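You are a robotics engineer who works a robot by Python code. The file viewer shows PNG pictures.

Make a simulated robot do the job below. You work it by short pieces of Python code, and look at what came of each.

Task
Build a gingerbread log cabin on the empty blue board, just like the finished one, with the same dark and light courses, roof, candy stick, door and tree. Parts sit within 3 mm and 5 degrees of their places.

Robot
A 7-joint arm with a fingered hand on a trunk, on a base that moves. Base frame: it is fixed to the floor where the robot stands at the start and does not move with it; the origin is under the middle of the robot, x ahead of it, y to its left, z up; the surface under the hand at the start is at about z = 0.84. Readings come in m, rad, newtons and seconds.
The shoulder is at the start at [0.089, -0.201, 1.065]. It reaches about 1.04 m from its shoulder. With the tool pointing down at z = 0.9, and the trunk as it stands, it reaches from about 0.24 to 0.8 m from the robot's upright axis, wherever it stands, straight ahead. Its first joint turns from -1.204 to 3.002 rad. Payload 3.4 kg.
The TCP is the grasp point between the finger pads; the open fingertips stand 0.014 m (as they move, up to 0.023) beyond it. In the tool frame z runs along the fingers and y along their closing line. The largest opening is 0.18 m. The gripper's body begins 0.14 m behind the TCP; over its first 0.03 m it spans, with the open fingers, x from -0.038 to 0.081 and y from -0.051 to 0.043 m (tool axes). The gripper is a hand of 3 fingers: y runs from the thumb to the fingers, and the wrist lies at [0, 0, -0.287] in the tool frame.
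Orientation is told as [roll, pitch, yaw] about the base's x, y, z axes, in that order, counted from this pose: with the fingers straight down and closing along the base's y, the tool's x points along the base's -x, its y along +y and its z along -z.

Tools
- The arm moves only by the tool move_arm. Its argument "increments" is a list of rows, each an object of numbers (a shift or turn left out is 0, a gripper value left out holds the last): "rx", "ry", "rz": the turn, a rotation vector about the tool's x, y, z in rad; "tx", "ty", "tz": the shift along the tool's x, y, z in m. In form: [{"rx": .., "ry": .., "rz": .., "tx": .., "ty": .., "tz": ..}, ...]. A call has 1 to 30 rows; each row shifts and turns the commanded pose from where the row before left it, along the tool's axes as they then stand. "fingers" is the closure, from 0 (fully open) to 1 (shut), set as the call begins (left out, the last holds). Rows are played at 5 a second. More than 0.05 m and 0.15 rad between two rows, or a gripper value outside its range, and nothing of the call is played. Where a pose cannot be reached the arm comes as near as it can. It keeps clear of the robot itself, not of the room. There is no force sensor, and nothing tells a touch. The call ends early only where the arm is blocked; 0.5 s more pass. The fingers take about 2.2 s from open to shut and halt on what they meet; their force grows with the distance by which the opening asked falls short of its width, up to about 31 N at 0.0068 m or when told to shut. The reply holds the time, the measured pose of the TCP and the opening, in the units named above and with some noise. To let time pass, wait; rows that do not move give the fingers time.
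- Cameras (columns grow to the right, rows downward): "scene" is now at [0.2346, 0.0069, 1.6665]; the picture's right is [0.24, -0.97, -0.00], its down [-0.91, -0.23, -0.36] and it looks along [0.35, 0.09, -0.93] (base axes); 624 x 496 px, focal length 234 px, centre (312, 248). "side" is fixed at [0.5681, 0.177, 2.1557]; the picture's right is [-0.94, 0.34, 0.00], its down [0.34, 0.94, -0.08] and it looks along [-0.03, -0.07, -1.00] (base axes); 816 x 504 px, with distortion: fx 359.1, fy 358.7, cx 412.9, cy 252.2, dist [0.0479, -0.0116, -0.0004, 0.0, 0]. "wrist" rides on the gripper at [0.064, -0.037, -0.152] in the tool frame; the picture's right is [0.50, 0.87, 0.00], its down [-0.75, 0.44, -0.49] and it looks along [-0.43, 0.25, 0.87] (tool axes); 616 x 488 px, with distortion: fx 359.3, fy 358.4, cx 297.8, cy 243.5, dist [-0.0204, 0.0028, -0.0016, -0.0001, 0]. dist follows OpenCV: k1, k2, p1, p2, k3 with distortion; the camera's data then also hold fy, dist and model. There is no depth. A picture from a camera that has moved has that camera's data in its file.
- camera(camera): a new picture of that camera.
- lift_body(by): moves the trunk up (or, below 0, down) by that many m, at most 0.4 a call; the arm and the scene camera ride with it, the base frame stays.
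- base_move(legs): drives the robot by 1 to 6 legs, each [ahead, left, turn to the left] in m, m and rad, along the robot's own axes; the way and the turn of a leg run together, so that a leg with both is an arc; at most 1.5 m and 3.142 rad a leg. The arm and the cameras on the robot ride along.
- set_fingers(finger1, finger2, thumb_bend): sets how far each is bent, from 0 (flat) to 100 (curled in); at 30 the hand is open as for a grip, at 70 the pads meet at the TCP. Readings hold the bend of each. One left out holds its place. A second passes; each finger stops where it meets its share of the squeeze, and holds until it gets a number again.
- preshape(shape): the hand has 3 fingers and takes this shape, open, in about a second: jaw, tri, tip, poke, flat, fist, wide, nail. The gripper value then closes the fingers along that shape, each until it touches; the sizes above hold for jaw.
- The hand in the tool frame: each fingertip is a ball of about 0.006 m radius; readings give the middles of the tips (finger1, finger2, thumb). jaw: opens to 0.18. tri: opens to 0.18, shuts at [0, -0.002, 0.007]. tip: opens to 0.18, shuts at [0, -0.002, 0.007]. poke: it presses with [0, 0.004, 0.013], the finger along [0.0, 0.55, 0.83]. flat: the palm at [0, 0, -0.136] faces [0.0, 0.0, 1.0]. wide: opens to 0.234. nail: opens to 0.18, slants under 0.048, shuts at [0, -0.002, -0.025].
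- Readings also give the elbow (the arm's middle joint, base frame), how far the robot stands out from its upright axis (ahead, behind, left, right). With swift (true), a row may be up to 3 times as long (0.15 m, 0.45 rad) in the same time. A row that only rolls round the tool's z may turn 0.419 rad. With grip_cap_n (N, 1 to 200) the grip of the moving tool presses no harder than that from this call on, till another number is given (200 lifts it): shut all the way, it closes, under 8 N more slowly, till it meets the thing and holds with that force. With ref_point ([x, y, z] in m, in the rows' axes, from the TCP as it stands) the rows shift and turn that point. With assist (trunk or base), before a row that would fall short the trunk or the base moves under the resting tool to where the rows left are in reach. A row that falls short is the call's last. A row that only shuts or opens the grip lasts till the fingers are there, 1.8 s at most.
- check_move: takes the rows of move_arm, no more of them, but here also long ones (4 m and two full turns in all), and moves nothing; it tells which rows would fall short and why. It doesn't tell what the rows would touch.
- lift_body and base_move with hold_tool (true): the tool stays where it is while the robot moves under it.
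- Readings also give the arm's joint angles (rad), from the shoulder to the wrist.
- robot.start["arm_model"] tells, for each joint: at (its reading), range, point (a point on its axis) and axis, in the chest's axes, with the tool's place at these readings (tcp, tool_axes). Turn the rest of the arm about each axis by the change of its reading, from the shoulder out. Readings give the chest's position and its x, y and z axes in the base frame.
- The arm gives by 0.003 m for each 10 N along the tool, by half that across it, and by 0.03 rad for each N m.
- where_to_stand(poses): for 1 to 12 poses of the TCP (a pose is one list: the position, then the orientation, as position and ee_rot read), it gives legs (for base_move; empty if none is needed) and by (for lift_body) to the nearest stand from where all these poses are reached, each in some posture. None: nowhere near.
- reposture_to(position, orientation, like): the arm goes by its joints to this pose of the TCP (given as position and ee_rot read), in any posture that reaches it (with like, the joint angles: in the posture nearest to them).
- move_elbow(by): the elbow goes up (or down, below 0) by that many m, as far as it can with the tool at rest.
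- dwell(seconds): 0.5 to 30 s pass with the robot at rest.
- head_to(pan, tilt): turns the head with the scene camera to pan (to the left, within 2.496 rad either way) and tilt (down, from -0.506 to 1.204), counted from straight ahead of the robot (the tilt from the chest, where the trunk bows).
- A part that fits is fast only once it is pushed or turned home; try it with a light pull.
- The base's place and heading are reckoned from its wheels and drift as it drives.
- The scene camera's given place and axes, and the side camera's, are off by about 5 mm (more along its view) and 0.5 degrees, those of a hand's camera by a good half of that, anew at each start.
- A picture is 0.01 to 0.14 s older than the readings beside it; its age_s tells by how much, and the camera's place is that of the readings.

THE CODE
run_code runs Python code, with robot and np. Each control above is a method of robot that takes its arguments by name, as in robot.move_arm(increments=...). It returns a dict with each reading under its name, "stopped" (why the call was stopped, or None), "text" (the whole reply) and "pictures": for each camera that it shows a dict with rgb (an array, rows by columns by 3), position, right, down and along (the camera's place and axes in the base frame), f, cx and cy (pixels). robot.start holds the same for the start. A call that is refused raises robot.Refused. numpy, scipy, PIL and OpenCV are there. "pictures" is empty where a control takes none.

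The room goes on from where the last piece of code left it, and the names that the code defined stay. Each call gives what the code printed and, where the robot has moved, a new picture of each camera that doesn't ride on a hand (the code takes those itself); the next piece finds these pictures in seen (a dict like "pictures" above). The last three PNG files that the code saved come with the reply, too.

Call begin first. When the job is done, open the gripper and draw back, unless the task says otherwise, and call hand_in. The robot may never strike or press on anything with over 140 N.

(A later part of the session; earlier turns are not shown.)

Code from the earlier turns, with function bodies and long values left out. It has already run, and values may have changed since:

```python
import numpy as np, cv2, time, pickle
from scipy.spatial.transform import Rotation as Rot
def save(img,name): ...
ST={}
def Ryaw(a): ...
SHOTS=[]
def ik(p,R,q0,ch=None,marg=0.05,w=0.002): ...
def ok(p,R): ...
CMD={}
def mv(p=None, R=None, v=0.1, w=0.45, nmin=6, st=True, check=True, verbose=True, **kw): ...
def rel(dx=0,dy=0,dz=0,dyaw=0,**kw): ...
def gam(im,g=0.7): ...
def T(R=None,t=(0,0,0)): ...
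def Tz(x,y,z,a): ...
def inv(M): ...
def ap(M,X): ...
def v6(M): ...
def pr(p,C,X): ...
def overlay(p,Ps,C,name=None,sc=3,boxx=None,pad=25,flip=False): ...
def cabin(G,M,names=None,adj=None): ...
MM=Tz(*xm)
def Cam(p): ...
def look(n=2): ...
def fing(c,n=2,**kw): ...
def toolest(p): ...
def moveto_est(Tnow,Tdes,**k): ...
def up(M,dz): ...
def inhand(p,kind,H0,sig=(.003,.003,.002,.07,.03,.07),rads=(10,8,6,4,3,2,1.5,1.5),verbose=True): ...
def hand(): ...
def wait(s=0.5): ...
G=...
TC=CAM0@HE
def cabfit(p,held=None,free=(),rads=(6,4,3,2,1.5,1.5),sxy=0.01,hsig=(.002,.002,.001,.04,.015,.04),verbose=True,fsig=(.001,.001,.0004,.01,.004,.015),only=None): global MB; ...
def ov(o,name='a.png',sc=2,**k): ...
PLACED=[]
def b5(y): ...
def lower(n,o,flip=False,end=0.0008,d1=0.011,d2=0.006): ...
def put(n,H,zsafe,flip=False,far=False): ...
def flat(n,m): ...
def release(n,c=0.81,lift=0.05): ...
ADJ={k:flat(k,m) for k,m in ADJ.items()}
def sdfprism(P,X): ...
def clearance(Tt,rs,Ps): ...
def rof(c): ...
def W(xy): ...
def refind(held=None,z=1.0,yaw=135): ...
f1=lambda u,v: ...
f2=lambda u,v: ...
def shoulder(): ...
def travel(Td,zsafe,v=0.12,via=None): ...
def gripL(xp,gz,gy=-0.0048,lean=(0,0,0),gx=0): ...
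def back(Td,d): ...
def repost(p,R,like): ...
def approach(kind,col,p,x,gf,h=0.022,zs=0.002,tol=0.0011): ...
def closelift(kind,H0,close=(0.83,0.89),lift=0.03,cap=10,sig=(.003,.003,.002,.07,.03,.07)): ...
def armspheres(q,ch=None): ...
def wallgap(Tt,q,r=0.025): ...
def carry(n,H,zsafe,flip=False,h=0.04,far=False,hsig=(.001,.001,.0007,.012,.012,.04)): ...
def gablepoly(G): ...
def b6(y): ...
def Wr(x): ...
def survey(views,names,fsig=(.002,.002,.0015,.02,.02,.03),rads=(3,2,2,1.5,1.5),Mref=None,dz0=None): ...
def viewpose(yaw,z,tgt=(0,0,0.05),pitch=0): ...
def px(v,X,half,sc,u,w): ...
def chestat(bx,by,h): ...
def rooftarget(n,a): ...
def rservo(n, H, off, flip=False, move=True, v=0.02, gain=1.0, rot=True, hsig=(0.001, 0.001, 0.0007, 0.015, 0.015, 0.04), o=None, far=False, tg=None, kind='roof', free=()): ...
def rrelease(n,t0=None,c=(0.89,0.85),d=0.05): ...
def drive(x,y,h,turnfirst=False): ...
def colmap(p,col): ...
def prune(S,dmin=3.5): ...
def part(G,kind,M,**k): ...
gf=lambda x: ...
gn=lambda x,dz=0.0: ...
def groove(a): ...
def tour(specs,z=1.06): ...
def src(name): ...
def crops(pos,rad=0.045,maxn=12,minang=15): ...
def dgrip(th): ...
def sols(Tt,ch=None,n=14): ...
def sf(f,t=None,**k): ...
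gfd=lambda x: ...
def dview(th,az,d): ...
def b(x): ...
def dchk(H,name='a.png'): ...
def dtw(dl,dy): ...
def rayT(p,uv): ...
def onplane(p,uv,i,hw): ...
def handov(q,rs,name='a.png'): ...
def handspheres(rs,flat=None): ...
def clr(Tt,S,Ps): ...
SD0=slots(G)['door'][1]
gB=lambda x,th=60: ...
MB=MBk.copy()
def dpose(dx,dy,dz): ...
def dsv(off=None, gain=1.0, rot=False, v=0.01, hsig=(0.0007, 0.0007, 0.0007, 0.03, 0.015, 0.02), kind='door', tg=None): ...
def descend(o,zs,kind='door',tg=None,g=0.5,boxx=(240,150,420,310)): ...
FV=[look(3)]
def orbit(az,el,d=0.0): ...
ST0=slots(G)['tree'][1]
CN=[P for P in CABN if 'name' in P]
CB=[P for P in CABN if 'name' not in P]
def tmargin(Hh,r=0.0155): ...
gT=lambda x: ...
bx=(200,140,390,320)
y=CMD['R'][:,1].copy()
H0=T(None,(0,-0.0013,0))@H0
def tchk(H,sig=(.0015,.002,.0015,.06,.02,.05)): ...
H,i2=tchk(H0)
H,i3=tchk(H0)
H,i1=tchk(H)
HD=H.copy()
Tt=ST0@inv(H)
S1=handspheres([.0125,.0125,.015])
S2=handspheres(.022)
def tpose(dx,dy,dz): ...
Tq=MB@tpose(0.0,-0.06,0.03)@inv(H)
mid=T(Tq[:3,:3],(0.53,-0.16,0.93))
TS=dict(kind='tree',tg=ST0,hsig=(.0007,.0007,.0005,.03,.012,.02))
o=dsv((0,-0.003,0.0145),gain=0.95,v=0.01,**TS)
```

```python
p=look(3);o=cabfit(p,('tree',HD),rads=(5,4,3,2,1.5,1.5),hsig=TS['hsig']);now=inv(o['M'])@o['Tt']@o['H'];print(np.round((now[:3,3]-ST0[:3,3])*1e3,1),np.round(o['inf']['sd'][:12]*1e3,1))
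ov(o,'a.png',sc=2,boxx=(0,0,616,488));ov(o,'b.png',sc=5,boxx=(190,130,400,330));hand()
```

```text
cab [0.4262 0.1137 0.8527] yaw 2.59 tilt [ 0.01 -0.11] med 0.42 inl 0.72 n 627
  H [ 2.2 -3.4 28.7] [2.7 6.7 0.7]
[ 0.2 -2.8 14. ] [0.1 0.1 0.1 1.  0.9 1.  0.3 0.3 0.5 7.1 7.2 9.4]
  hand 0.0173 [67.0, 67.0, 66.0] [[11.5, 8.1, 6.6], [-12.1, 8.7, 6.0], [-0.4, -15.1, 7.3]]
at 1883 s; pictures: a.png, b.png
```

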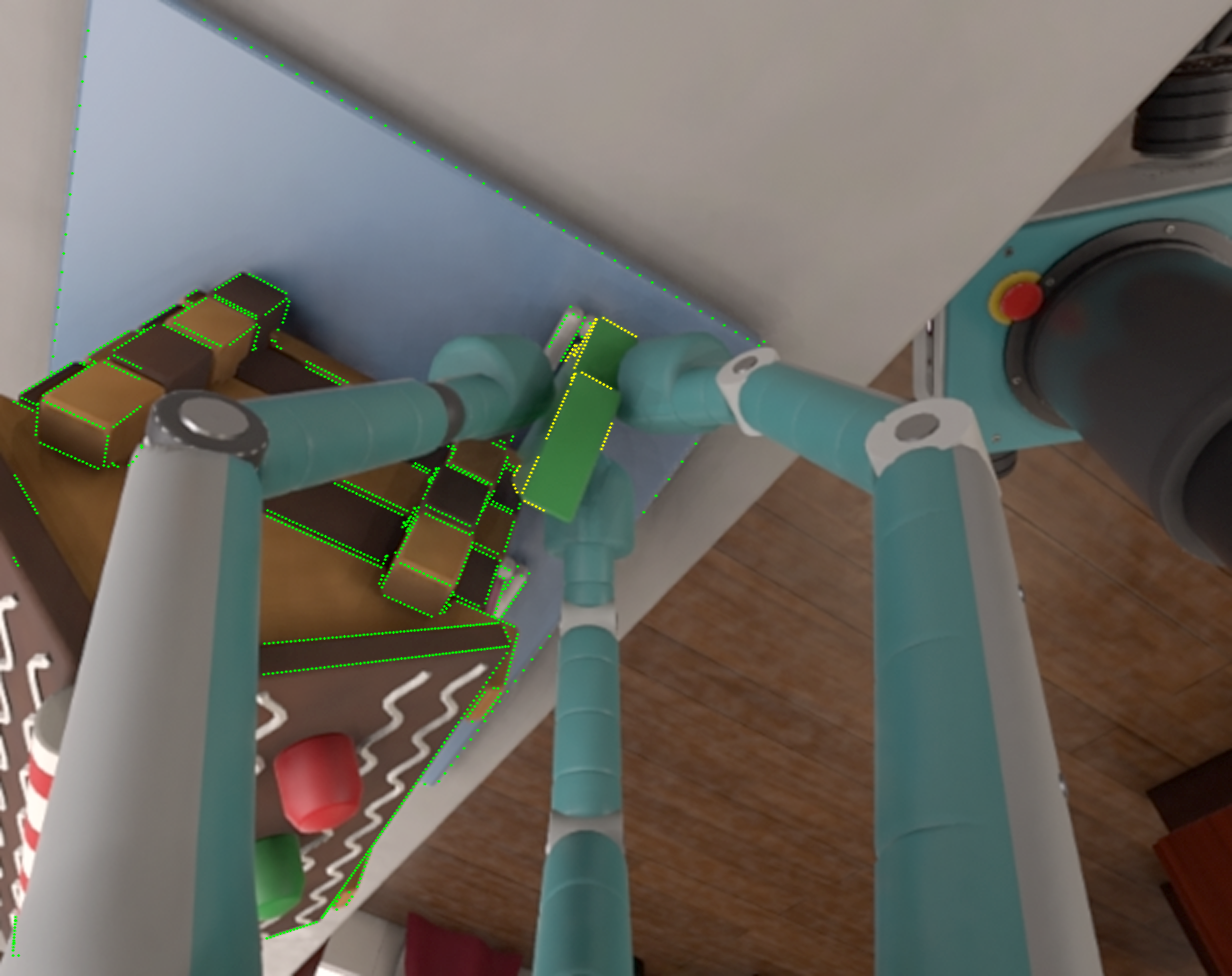

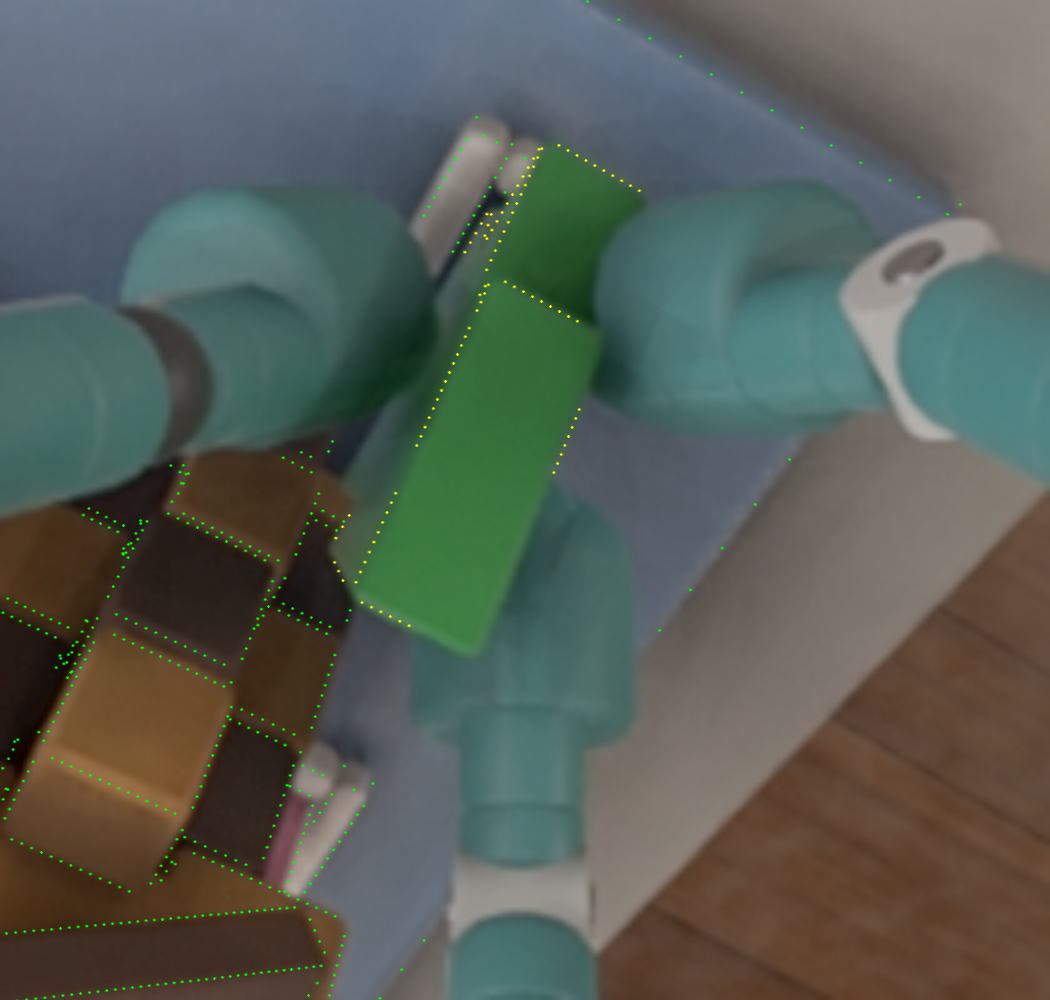

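```python
def dsv(off=None,gain=1.0,rot=False,v=0.01,hsig=(.0007,.0007,.0007,.03,.015,.02),kind='door',tg=None):
    tg=SD0 if tg is None else tg
    o=cabfit(look(3),(kind,HD),rads=(5,4,3,2,1.5,1.5),hsig=hsig,verbose=False);assert o['inf']['inl']>0.6,'poor fit'
    now=inv(o['M'])@o['Tt']@o['H'];e=now[:3,3]-tg[:3,3];w=Rot.from_matrix(now[:3,:3]@tg[:3,:3].T).as_rotvec();o['e']=e;o['w']=w;dH=v6(inv(HD)@o['H'])
    print('  part-slot mm',np.round(e*1e3,1),'deg',np.round(np.degrees(w),1),'| in hand',np.round(dH[:3]*1e3,1),np.round(np.degrees(dH[3:]),1),'inl %.2f'%o['inf']['inl'],'cmd-meas',np.round((CMD['p']-ST['p'])*1e3,1))
    if off is not None:
        want=e+np.broadcast_to(gain,3)*(np.array(off)-e);Tn=T(tg[:3,:3] if rot else now[:3,:3],tg[:3,3]+want)
        moveto_est(o['Tt'],o['M']@Tn@inv(o['H']),v=v,w=0.1,verbose=False)
    return o
for i in range(6):
    o=dsv(**TS)
    if abs(o['e'][:2]).max()<0.0006 and o['e'][2]<0.0145: break
    rel(*(o['M'][:3,:3]@(0.6*(np.array([0,0,0.0125])-o['e']))),v=0.005,nmin=5,verbose=False)
ims=[]
for z in (0.0095,0.0065,0.004):
    rel(*(o['M'][:3,:3]@np.r_[-0.5*o['e'][:2],0.9*(z-o['e'][2])]),v=0.004,nmin=5,verbose=False)
    o=dsv(kind='tree',tg=ST0,hsig=(.001,.001,.001,.04,.02,.03));ims.append(ov(o,None,sc=4,boxx=(230,130,360,290)));dH=v6(inv(HD)@o['H'])
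    if abs(dH[:3]).max()>0.0012 or abs(dH[3:]).max()>0.03 or o['e'][2]>z+0.0018: print('shifted or stalled');break
save(np.hstack(ims),'a.png');hand()
```

```text
part-slot mm [ 0.1 -2.8 14. ] deg [-0.3  0.1  0. ] | in hand [-0.  -0.1  0. ] [-0.   0.3 -0.3] inl 0.70 cmd-meas [0.3 0.1 0.3]
  part-slot mm [ 0.1 -1.5 12.6] deg [-0.3 -0.   0.1] | in hand [-0.1 -0.2  0.1] [-0.2  0.4 -0.2] inl 0.72 cmd-meas [-1.3  1.5  0.5]
  part-slot mm [-0.2 -0.5 13.4] deg [-0.3  0.   0.1] | in hand [-0.  -0.2  0. ] [-0.2  0.4 -0.2] inl 0.70 cmd-meas [-0.6  0.8  1.2]
  part-slot mm [ 0.3  0.1 10.1] deg [-0.5 -0.   0.1] | in hand [-0.2 -0.2  0.1] [-0.2  0.6 -0.2] inl 0.70 cmd-meas [-1.  -0.2  0.1]
  part-slot mm [ 0.2 -0.1  7.3] deg [-0.8 -0.7  0.4] | in hand [-0.5 -0.4  0.2] [-0.8  0.9  0.1] inl 0.71 cmd-meas [-0.5  0.1 -0.6]
  part-slot mm [-0.1 -0.4  4.9] deg [-0.9 -0.5  0.3] | in hand [-0.5 -0.3  0.2] [-0.7  0.9  0. ] inl 0.69 cmd-meas [-2.1  0.4 -1. ]
  hand 0.0165 [67.0, 67.0, 66.0] [[11.5, 8.1, 6.6], [-10.4, 7.9, 7.3], [-0.4, -15.1, 7.3]]
at 1897 s; pictures: scene, side, a.png
```

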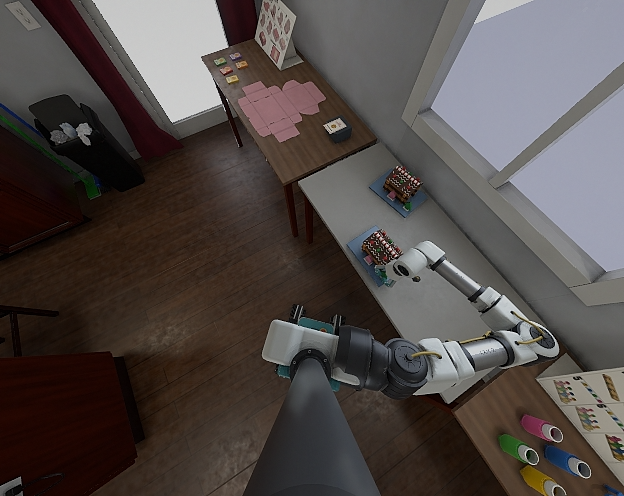

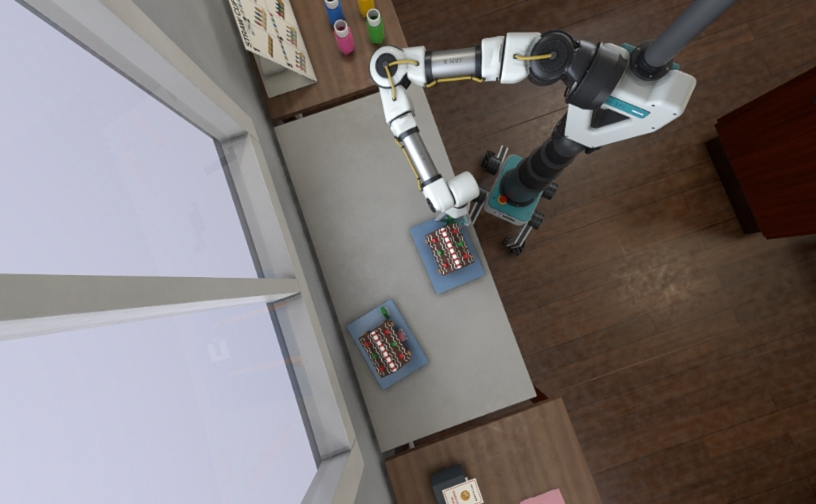

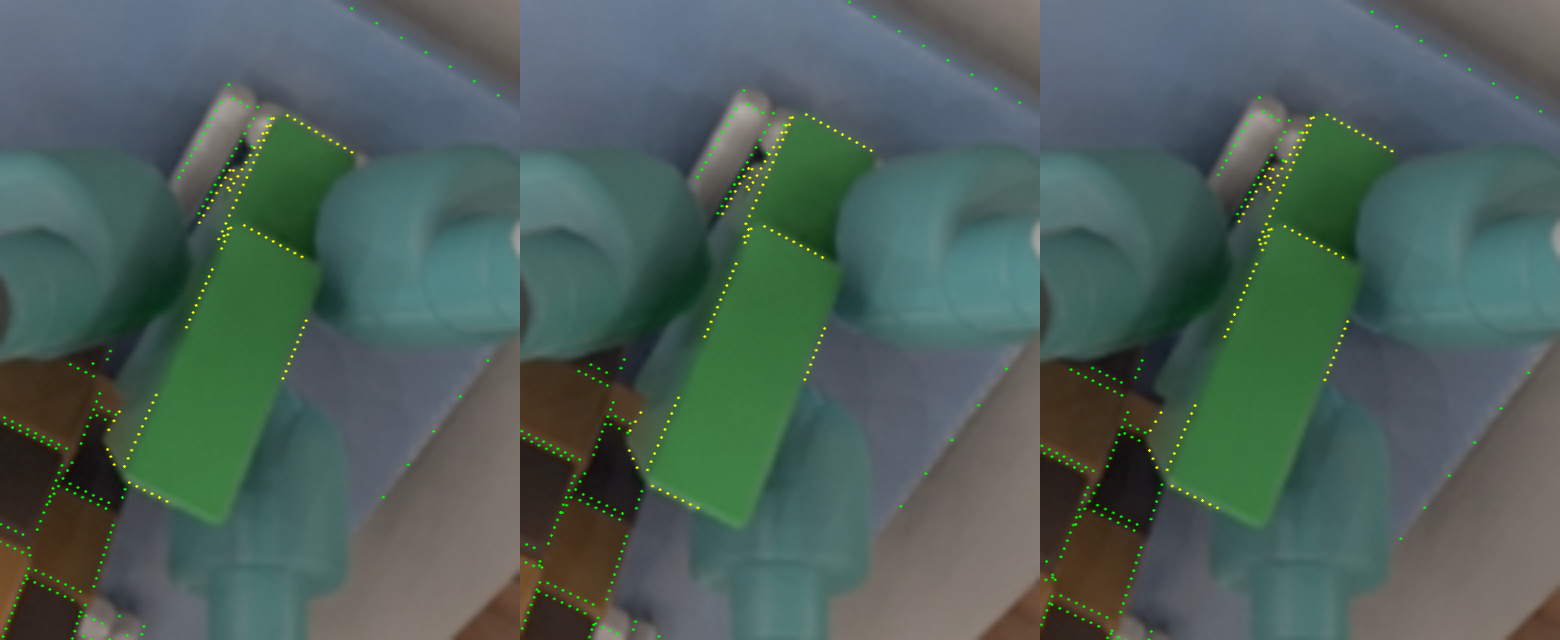

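```python
ims=[]
for z in (0.0028,0.001):
    rel(*(o['M'][:3,:3]@np.r_[-0.3*o['e'][:2],0.85*(z-o['e'][2])]),v=0.004,nmin=5,verbose=False)
    o=dsv(kind='tree',tg=ST0,hsig=(.001,.001,.001,.04,.02,.03));ims.append(ov(o,None,sc=4,boxx=(230,130,360,290)));dH=v6(inv(HD)@o['H']);hand()
    if abs(dH[:3]).max()>0.0014 or abs(dH[3:]).max()>0.035 or o['e'][2]>z+0.0015: print('shifted or stalled');break
save(np.hstack(ims),'a.png')
```

```text
part-slot mm [0.2 0.  2.1] deg [-1.2 -0.9  0.5] | in hand [-0.6 -0.5  0.2] [-1.   1.2  0.2] inl 0.70 cmd-meas [-1.2  0.3 -1.2]
  hand 0.0165 [67.0, 67.0, 66.0] [[11.5, 8.1, 6.6], [-10.4, 7.9, 7.3], [-0.4, -15.1, 7.3]]
  part-slot mm [ 0.3 -0.4  2. ] deg [-0.9 -0.7  0.4] | in hand [-0.6 -0.5  0.3] [-0.8  0.9  0.1] inl 0.70 cmd-meas [-1.4  0.7 -1.9]
  hand 0.0165 [67.0, 67.0, 66.0] [[11.5, 8.1, 6.6], [-10.4, 7.9, 7.3], [-0.4, -15.1, 7.3]]
at 1902 s; pictures: scene, side, a.png
```

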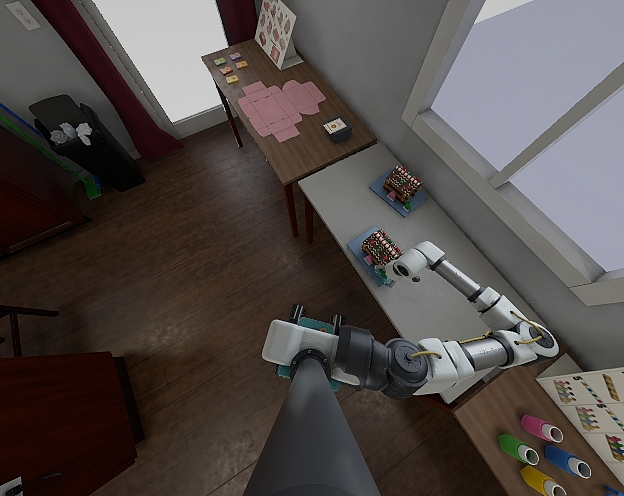

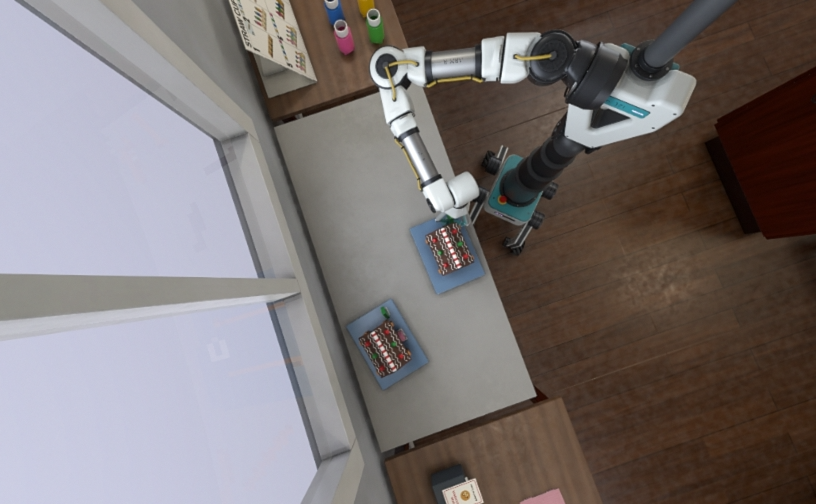

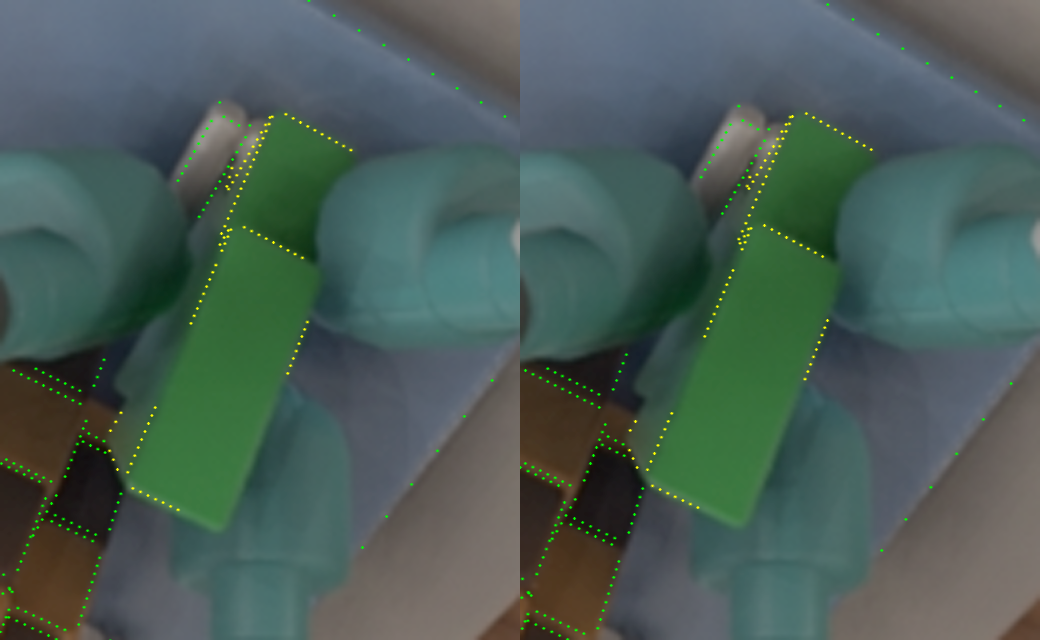

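```python
ims=[]
for c in (0.86,0.83,0.81):
    fing(c,n=2);wait();hand()
    o=dsv(kind='tree',tg=ST0,hsig=(.002,.002,.002,.05,.03,.04));ims.append(ov(o,None,sc=4,boxx=(230,130,360,290)))
save(np.hstack(ims),'a.png')
Tt=inv(o['M'])@o['Tt'];S2=handspheres(.0235);TPn=part(G,'tree',Tt@o['H'])
for d in ((0,0,0),(0,-0.008,0.008),(0,-0.016,0.016),(0,-0.025,0.03),(0,-0.04,0.055),(0,-0.05,0.08)): print(d,clr(T(None,d)@Tt,S2,CN)[:2],clr(T(None,d)@Tt,S2,TPn)[:2],clr(T(None,d)@Tt,S2,CB)[:2])
```

```text
hand 0.0247 [65.0, 65.0, 65.0] [[16.4, 9.4, 6.8], [-15.9, 9.0, 7.2], [-0.1, -20.0, 8.3]]
  part-slot mm [ 0.5 -0.2  1.9] deg [-0.2 -0.1  0.4] | in hand [-0.5 -0.8  0.1] [-0.3  0.3  0.1] inl 0.67 cmd-meas [-1.4  0.7 -1.9]
  hand 0.031 [63.0, 63.0, 63.0] [[19.4, 11.3, 7.0], [-19.5, 10.0, 6.9], [-0.6, -22.3, 8.2]]
  part-slot mm [ 0.6 -0.2  2. ] deg [-0.2 -0.2  0.5] | in hand [-0.4 -0.8  0.1] [-0.4  0.2  0.2] inl 0.68 cmd-meas [-1.4  0.7 -1.9]
  hand 0.0341 [62.0, 63.0, 62.0] [[19.5, 12.3, 6.8], [-20.3, 11.1, 6.8], [-0.3, -22.9, 6.1]]
  part-slot mm [ 0.6 -0.1  1.7] deg [-0.4 -0.3  0.4] | in hand [-0.3 -0.9 -0.2] [-0.4  0.4  0.1] inl 0.69 cmd-meas [-1.4  0.7 -1.9]
(0, 0, 0) (9.5, 'S0R') (5.0, 'tree') (8.1, 'sock')
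(0, -0.008, 0.008) (13.1, 'GR') (3.7, 'tree') (18.4, 'sock')
(0, -0.016, 0.016) (13.4, 'GR') (3.2, 'tree') (27.3, 'sock')
(0, -0.025, 0.03) (16.4, 'RF') (3.2, 'tree') (41.2, 'sock')
(0, -0.04, 0.055) (23.6, 'RF') (17.8, 'tree') (66.0, 'sock')
(0, -0.05, 0.08) (38.3, 'RF') (42.7, 'tree') (91.4, 'sock')
at 1906 s; pictures: scene, side, a.png
```

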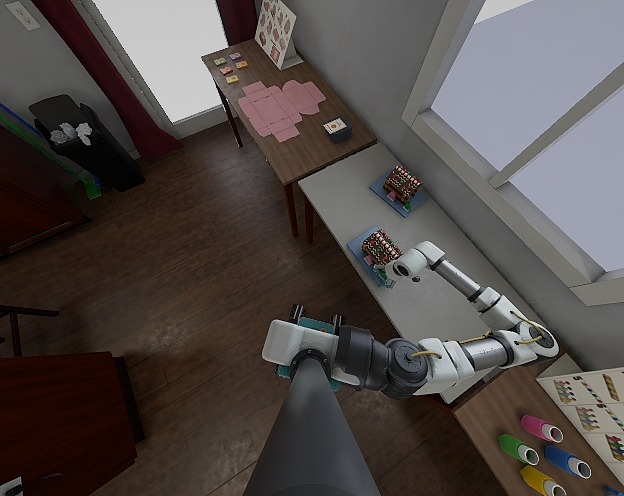

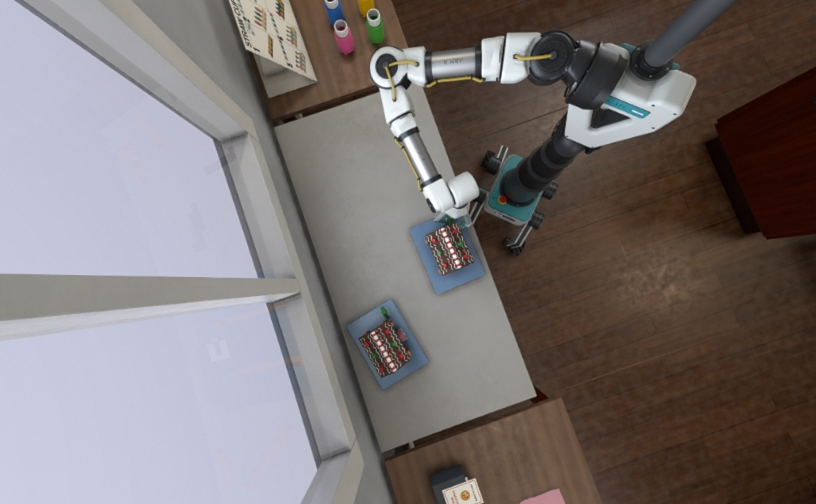

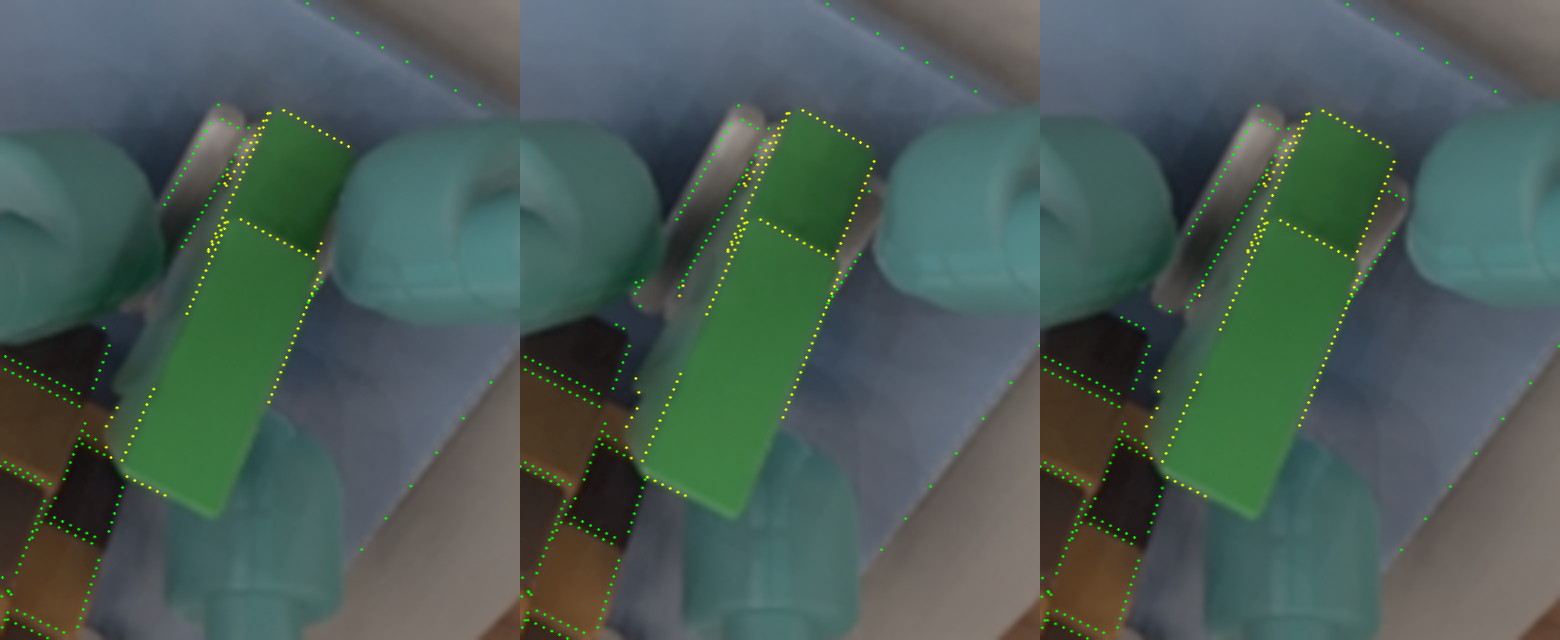

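```python
PLACED.append('tree');ADJ['tree']=Tt@o['H']
fing(0.785,n=2);wait()
Rb=MB[:3,:3]
rel(*(Rb@[-0.0015,-0.010,0.010]),v=0.008,verbose=False)
rel(*(Rb@[0,-0.018,0.025]),v=0.015,verbose=False,st=False)
rel(*(Rb@[0,-0.03,0.06]),v=0.04,verbose=False)
fing(0.0,n=2);wait(1.0);hand()
p=look(3);o=cabfit(p,free=['tree'],fsig=(.002,.002,.002,.03,.03,.03));ov(o,'a.png',sc=2);save(p['rgb'],'w.png');TV=[p]
f=viewpose;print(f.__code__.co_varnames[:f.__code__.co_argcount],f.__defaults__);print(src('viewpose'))
```

```text
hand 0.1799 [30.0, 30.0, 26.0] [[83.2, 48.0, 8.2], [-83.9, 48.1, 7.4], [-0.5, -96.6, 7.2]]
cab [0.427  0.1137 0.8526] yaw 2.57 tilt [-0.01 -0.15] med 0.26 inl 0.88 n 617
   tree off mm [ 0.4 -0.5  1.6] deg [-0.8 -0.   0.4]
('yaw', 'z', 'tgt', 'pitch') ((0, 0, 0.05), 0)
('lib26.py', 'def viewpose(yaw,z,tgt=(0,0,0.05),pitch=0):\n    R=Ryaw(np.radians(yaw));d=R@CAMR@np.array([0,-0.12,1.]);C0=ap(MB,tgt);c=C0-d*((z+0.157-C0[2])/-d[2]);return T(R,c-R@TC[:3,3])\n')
at 1919 s; pictures: scene, side, a.png, w.png
```

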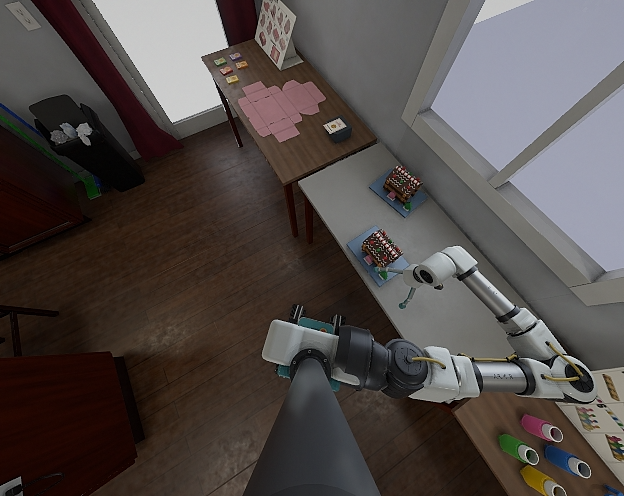

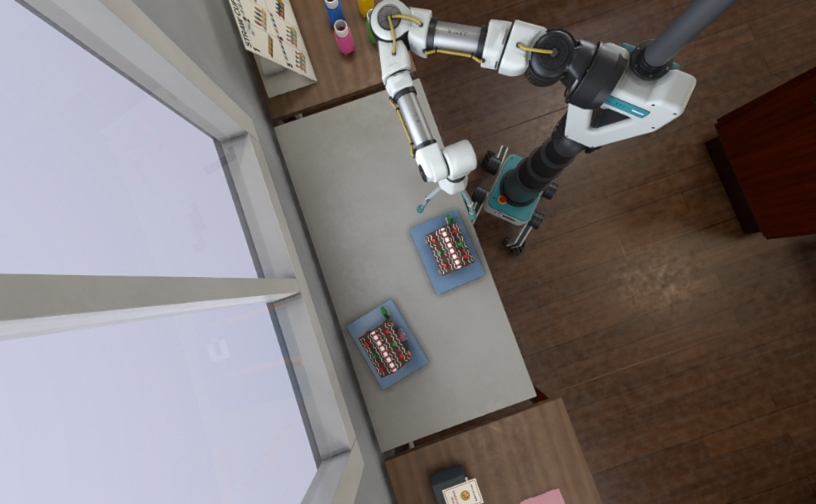

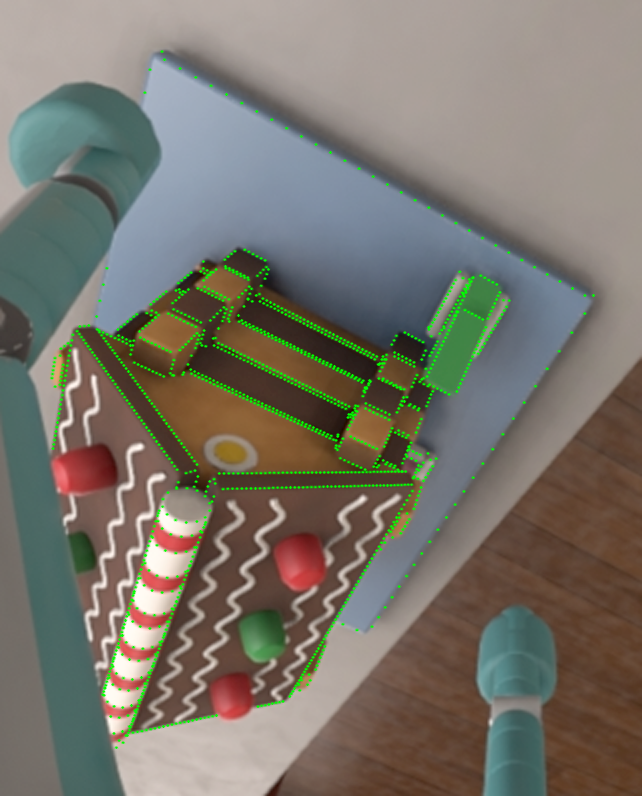

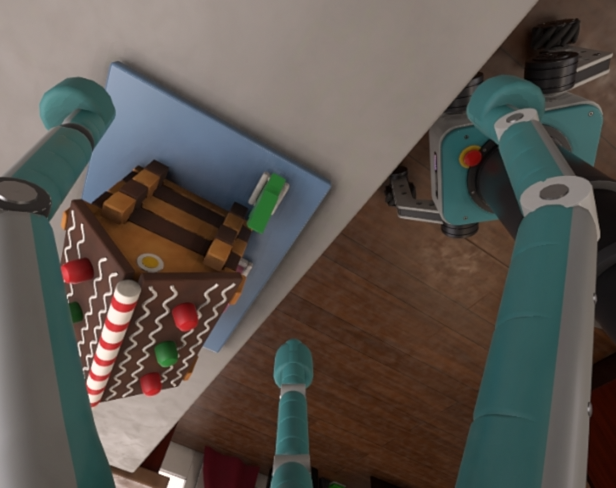

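```python
ADJ['tree']=o['adj']['tree'];CABN=cabin(G,np.eye(4),PLACED,ADJ);SO=handspheres(.096)
mv(np.array([0.46,-0.08,1.06]),Ryaw(np.radians(93)),v=0.07,verbose=False);CMD['off']=CMD['p']-ST['p']
cands=[(0.46,-0.12,0.96,100),(0.58,-0.10,0.95,120),(0.63,0.02,0.97,140),(0.60,0.10,1.06,160),(0.47,0.19,1.07,200),(0.36,0.16,1.07,235)]
for x_,y_,z_,a_ in cands:
    Tv=T(Ryaw(np.radians(a_)),(x_,y_,z_));q,e=ik(Tv[:3,3],Tv[:3,:3],ST['q']);print((x_,y_,z_,a_),clr(inv(MB)@Tv,SO,CABN)[:2],q.round(2),round(e,4),wallgap(Tv,q)[0])
```

```text
(0.46, -0.12, 0.96, 100) (62.7, 'tree') [ 1.15  1.58 -1.34  2.03 -1.66  1.39  1.08] 0.0 0.303
(0.58, -0.1, 0.95, 120) (80.5, 'RB') [ 1.16  1.41 -1.3   1.62 -1.65  1.43  0.47] 0.0 0.191
(0.63, 0.02, 0.97, 140) (40.4, 'RB') [ 1.29  1.07 -1.29  1.29 -1.71  1.55  0.11] 0.0 0.141
(0.6, 0.1, 1.06, 160) (81.4, 'RB') [ 1.46  0.92 -1.3   1.26 -1.7   1.72 -0.11] 0.0 0.167
(0.47, 0.19, 1.07, 200) (67.7, 'stick') [ 1.48  0.74 -1.33  1.45 -1.67  1.74 -0.44] 0.0 0.29
(0.36, 0.16, 1.07, 235) (71.7, 'stick') [ 1.46  0.76 -1.31  1.79 -1.62  1.76 -0.73] 0.0 0.336
at 1923 s; pictures: scene, side
```

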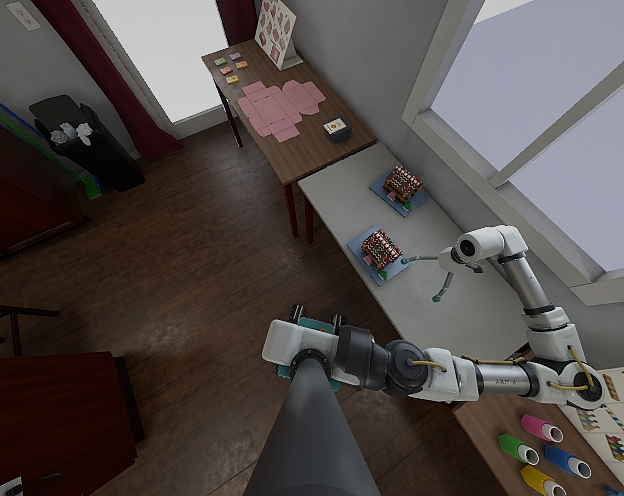

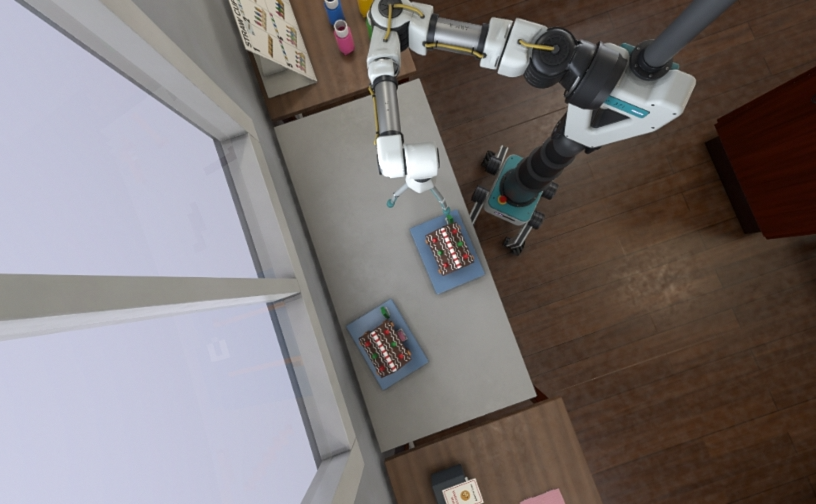

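```python
cands=[(0.46,-0.13,0.97,100),(0.58,-0.10,0.96,120),(0.62,-0.03,0.99,135),(0.60,0.08,1.07,160),(0.47,0.20,1.08,205),(0.36,0.17,1.08,240),(0.33,0.08,1.08,285)]
for x_,y_,z_,a_ in cands:
    Tv=T(Ryaw(np.radians(a_)),(x_,y_,z_));A=T(CMD['R'],CMD['p'])
    cm=min(clr(inv(MB)@T(A[:3,:3]@Rot.from_rotvec(f*Rot.from_matrix(A[:3,:3].T@Tv[:3,:3]).as_rotvec()).as_matrix(),A[:3,3]+f*(Tv[:3,3]-A[:3,3])),SO,CABN)[0] for f in np.linspace(0,1,7));assert cm>50,cm
    try: mv(Tv[:3,3],Tv[:3,:3],v=0.07,w=0.35,verbose=False);TV.append(look(3))
    except RuntimeError as e: print(str(e)[:100])
names=['tree','door','stick','RF','RB','GL','GR','L3F','L3B','S2L','S2R']
a,B=survey(TV,names)
ims=[gam(v['rgb'],0.8) for v in TV[1:]]
while len(ims)<8: ims.append(ims[0]*0)
save(np.vstack([np.hstack(ims[:2]),np.hstack(ims[2:4])]),'a.png');save(np.vstack([np.hstack(ims[4:6]),np.hstack(ims[6:8])]),'b.png')
```

```text
med 0.20 inl 0.92
tree   off mm [0.2 0.4 0.1] deg [-0.6 -0.1  0.4] sd [0.4 0.3 0.3]
door   off mm [0.1 0.1 1.1] deg [-0.4  0.6 -0.1] sd [0.7 1.  1.3]
stick  off mm [-1.   0.2 -1.2] deg [0.1 0.1 0.6] sd [0.2 0.2 0.2]
RF     off mm [-0.6 -1.7  0.7] deg [0.1 0.  0.7] sd [0.2 0.2 0.2]
RB     off mm [-1.4 -0.3  0.6] deg [0.  0.1 0.7] sd [0.2 0.2 0.2]
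GL     off mm [-1.8  0.5 -0.6] deg [0.1 0.  0.7] sd [0.2 0.3 0.4]
GR     off mm [-0.5 -0.1 -0.6] deg [-0.1  0.1  0.7] sd [0.2 0.2 0.3]
L3F    off mm [-0.5  0.3 -0.2] deg [-0.4  0.   0.6] sd [0.3 0.3 0.7]
L3B    off mm [-0.6  0.8 -0.2] deg [-0.7 -0.   0.7] sd [0.2 0.2 0.5]
S2L    off mm [-0.7 -0.   0.1] deg [ 0.1 -0.1  0.3] sd [0.7 1.3 1.5]
S2R    off mm [0.6 0.3 0.9] deg [-0.1 -0.2  0.3] sd [0.2 0.5 0.7]
at 1950 s; pictures: scene, side, a.png, b.png
```

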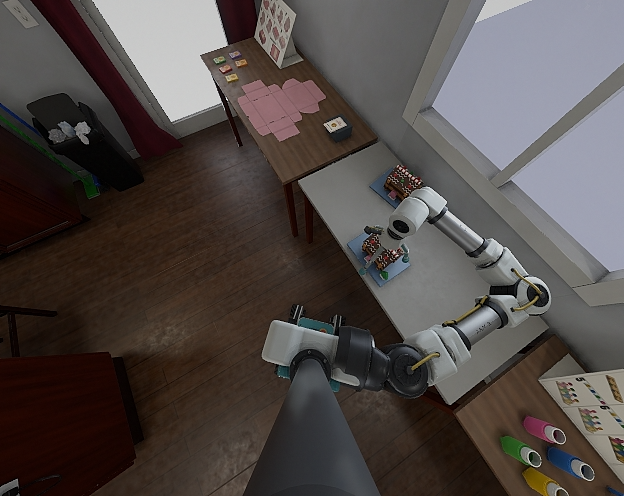

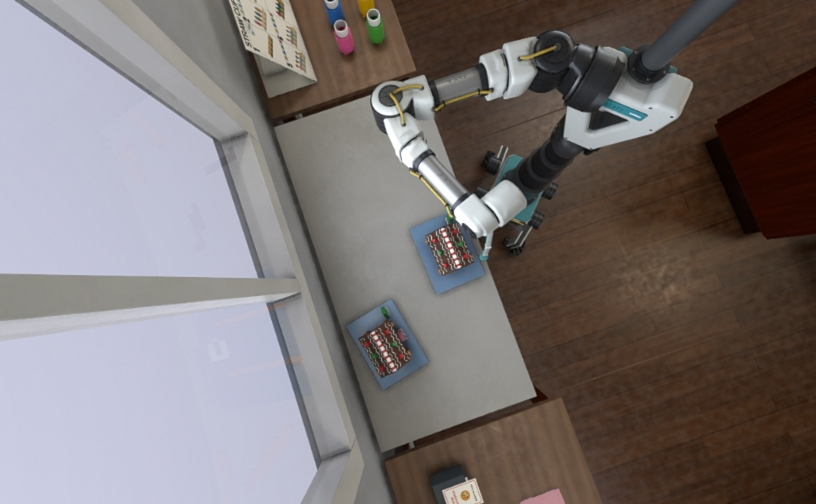

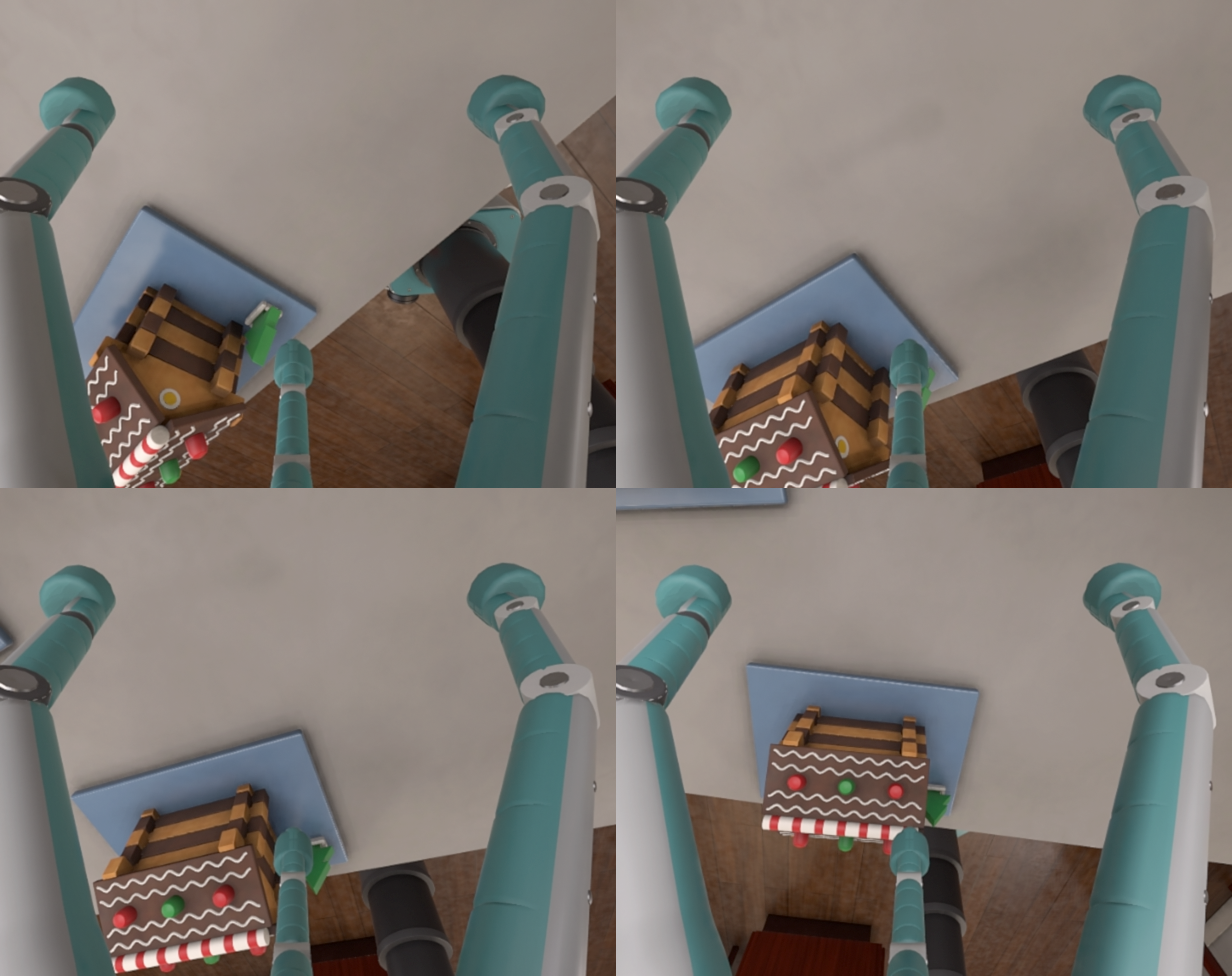

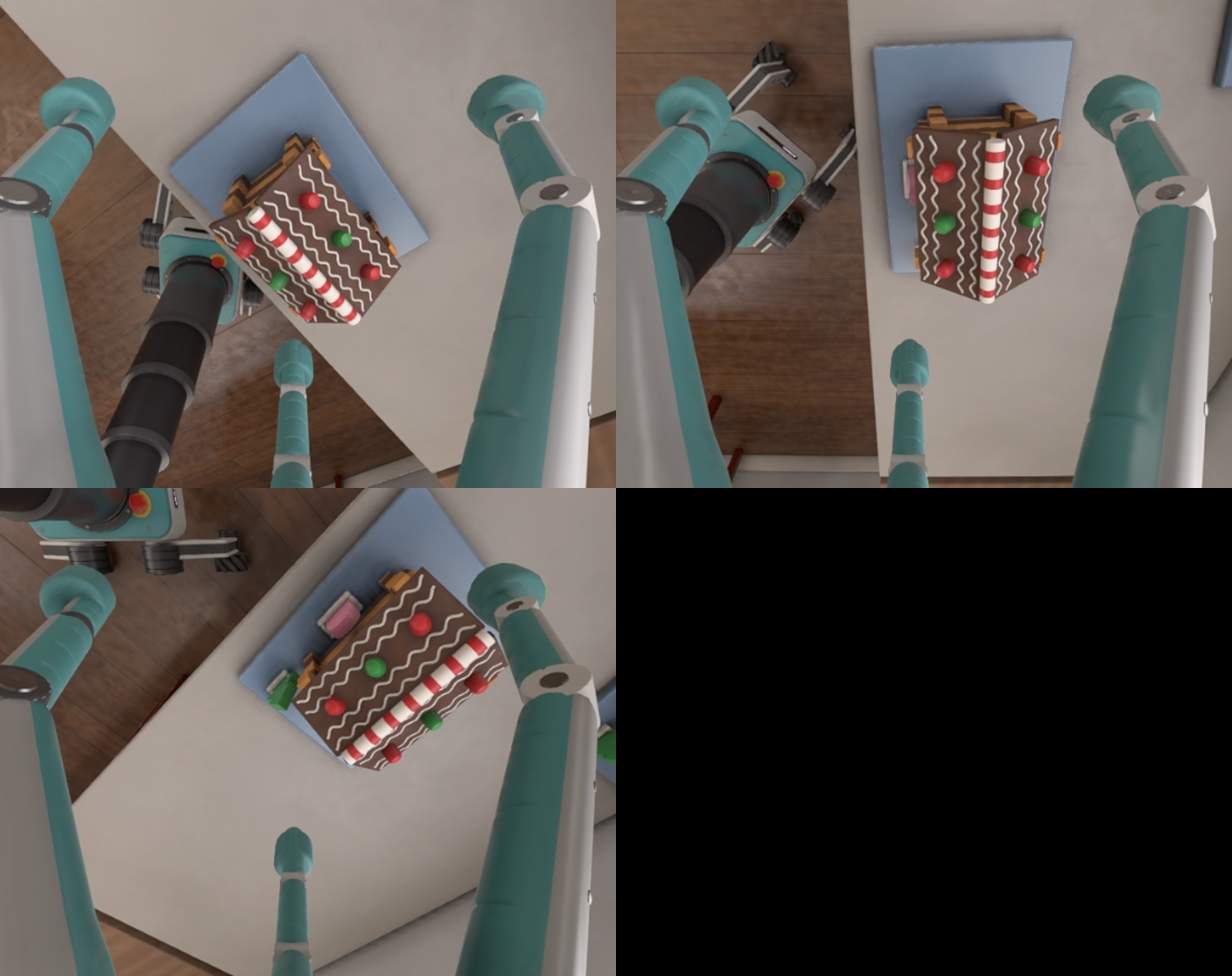

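```python
ADJ.update({k:a[k] for k in names})
mv(np.array([0.36,0.0,1.12]),Ryaw(np.radians(230)),v=0.08,verbose=False,st=False)
mv(np.array([0.40,-0.22,1.13]),Ryaw(np.radians(150)),v=0.1)
def upright(s,M,c=(0,0,0.06),rad=0.13,n=420):
    C=Cam(s);P=ap(M,np.array([c]))[0];z=P-C[:3,3];d=np.linalg.norm(z);z/=d;x=np.cross(z,[0,0,1]);x/=np.linalg.norm(x);y=np.cross(z,x)
    g=np.linspace(-rad,rad,n);X=P+g[None,:,None]*x+g[:,None,None]*y;uv=pr(s,C,X.reshape(-1,3)).reshape(n,n,2).astype(np.float32)
    return gam(cv2.remap(s['rgb'],uv[...,0],uv[...,1],cv2.INTER_CUBIC),0.7)
MBf=Tz(0.424,0.130,0.8535,np.radians(3.64))
row1=[upright(SHOTS[6],MM),upright(SHOTS[4],MM),upright(SHOTS[5],MM)]
row2=[upright(FV[-1],MBf),upright(FV[2],MBf),upright(TV[1],MB)]
save(np.vstack([np.hstack(row1),np.hstack(row2)]),'a.png');hand()
```

```text
at [ 0.4002 -0.2197  1.1291] cmd-meas [-0.2 -0.3  0.9] [ 0.03  0.05 -0.34] q [ 1.63  1.9  -1.29  2.24 -1.38  1.84  0.09] ns 2
  hand 0.1799 [30.0, 30.0, 26.0] [[83.2, 48.0, 8.2], [-83.9, 48.1, 7.4], [-0.5, -96.6, 7.2]]
at 1958 s; pictures: scene, side, a.png
```

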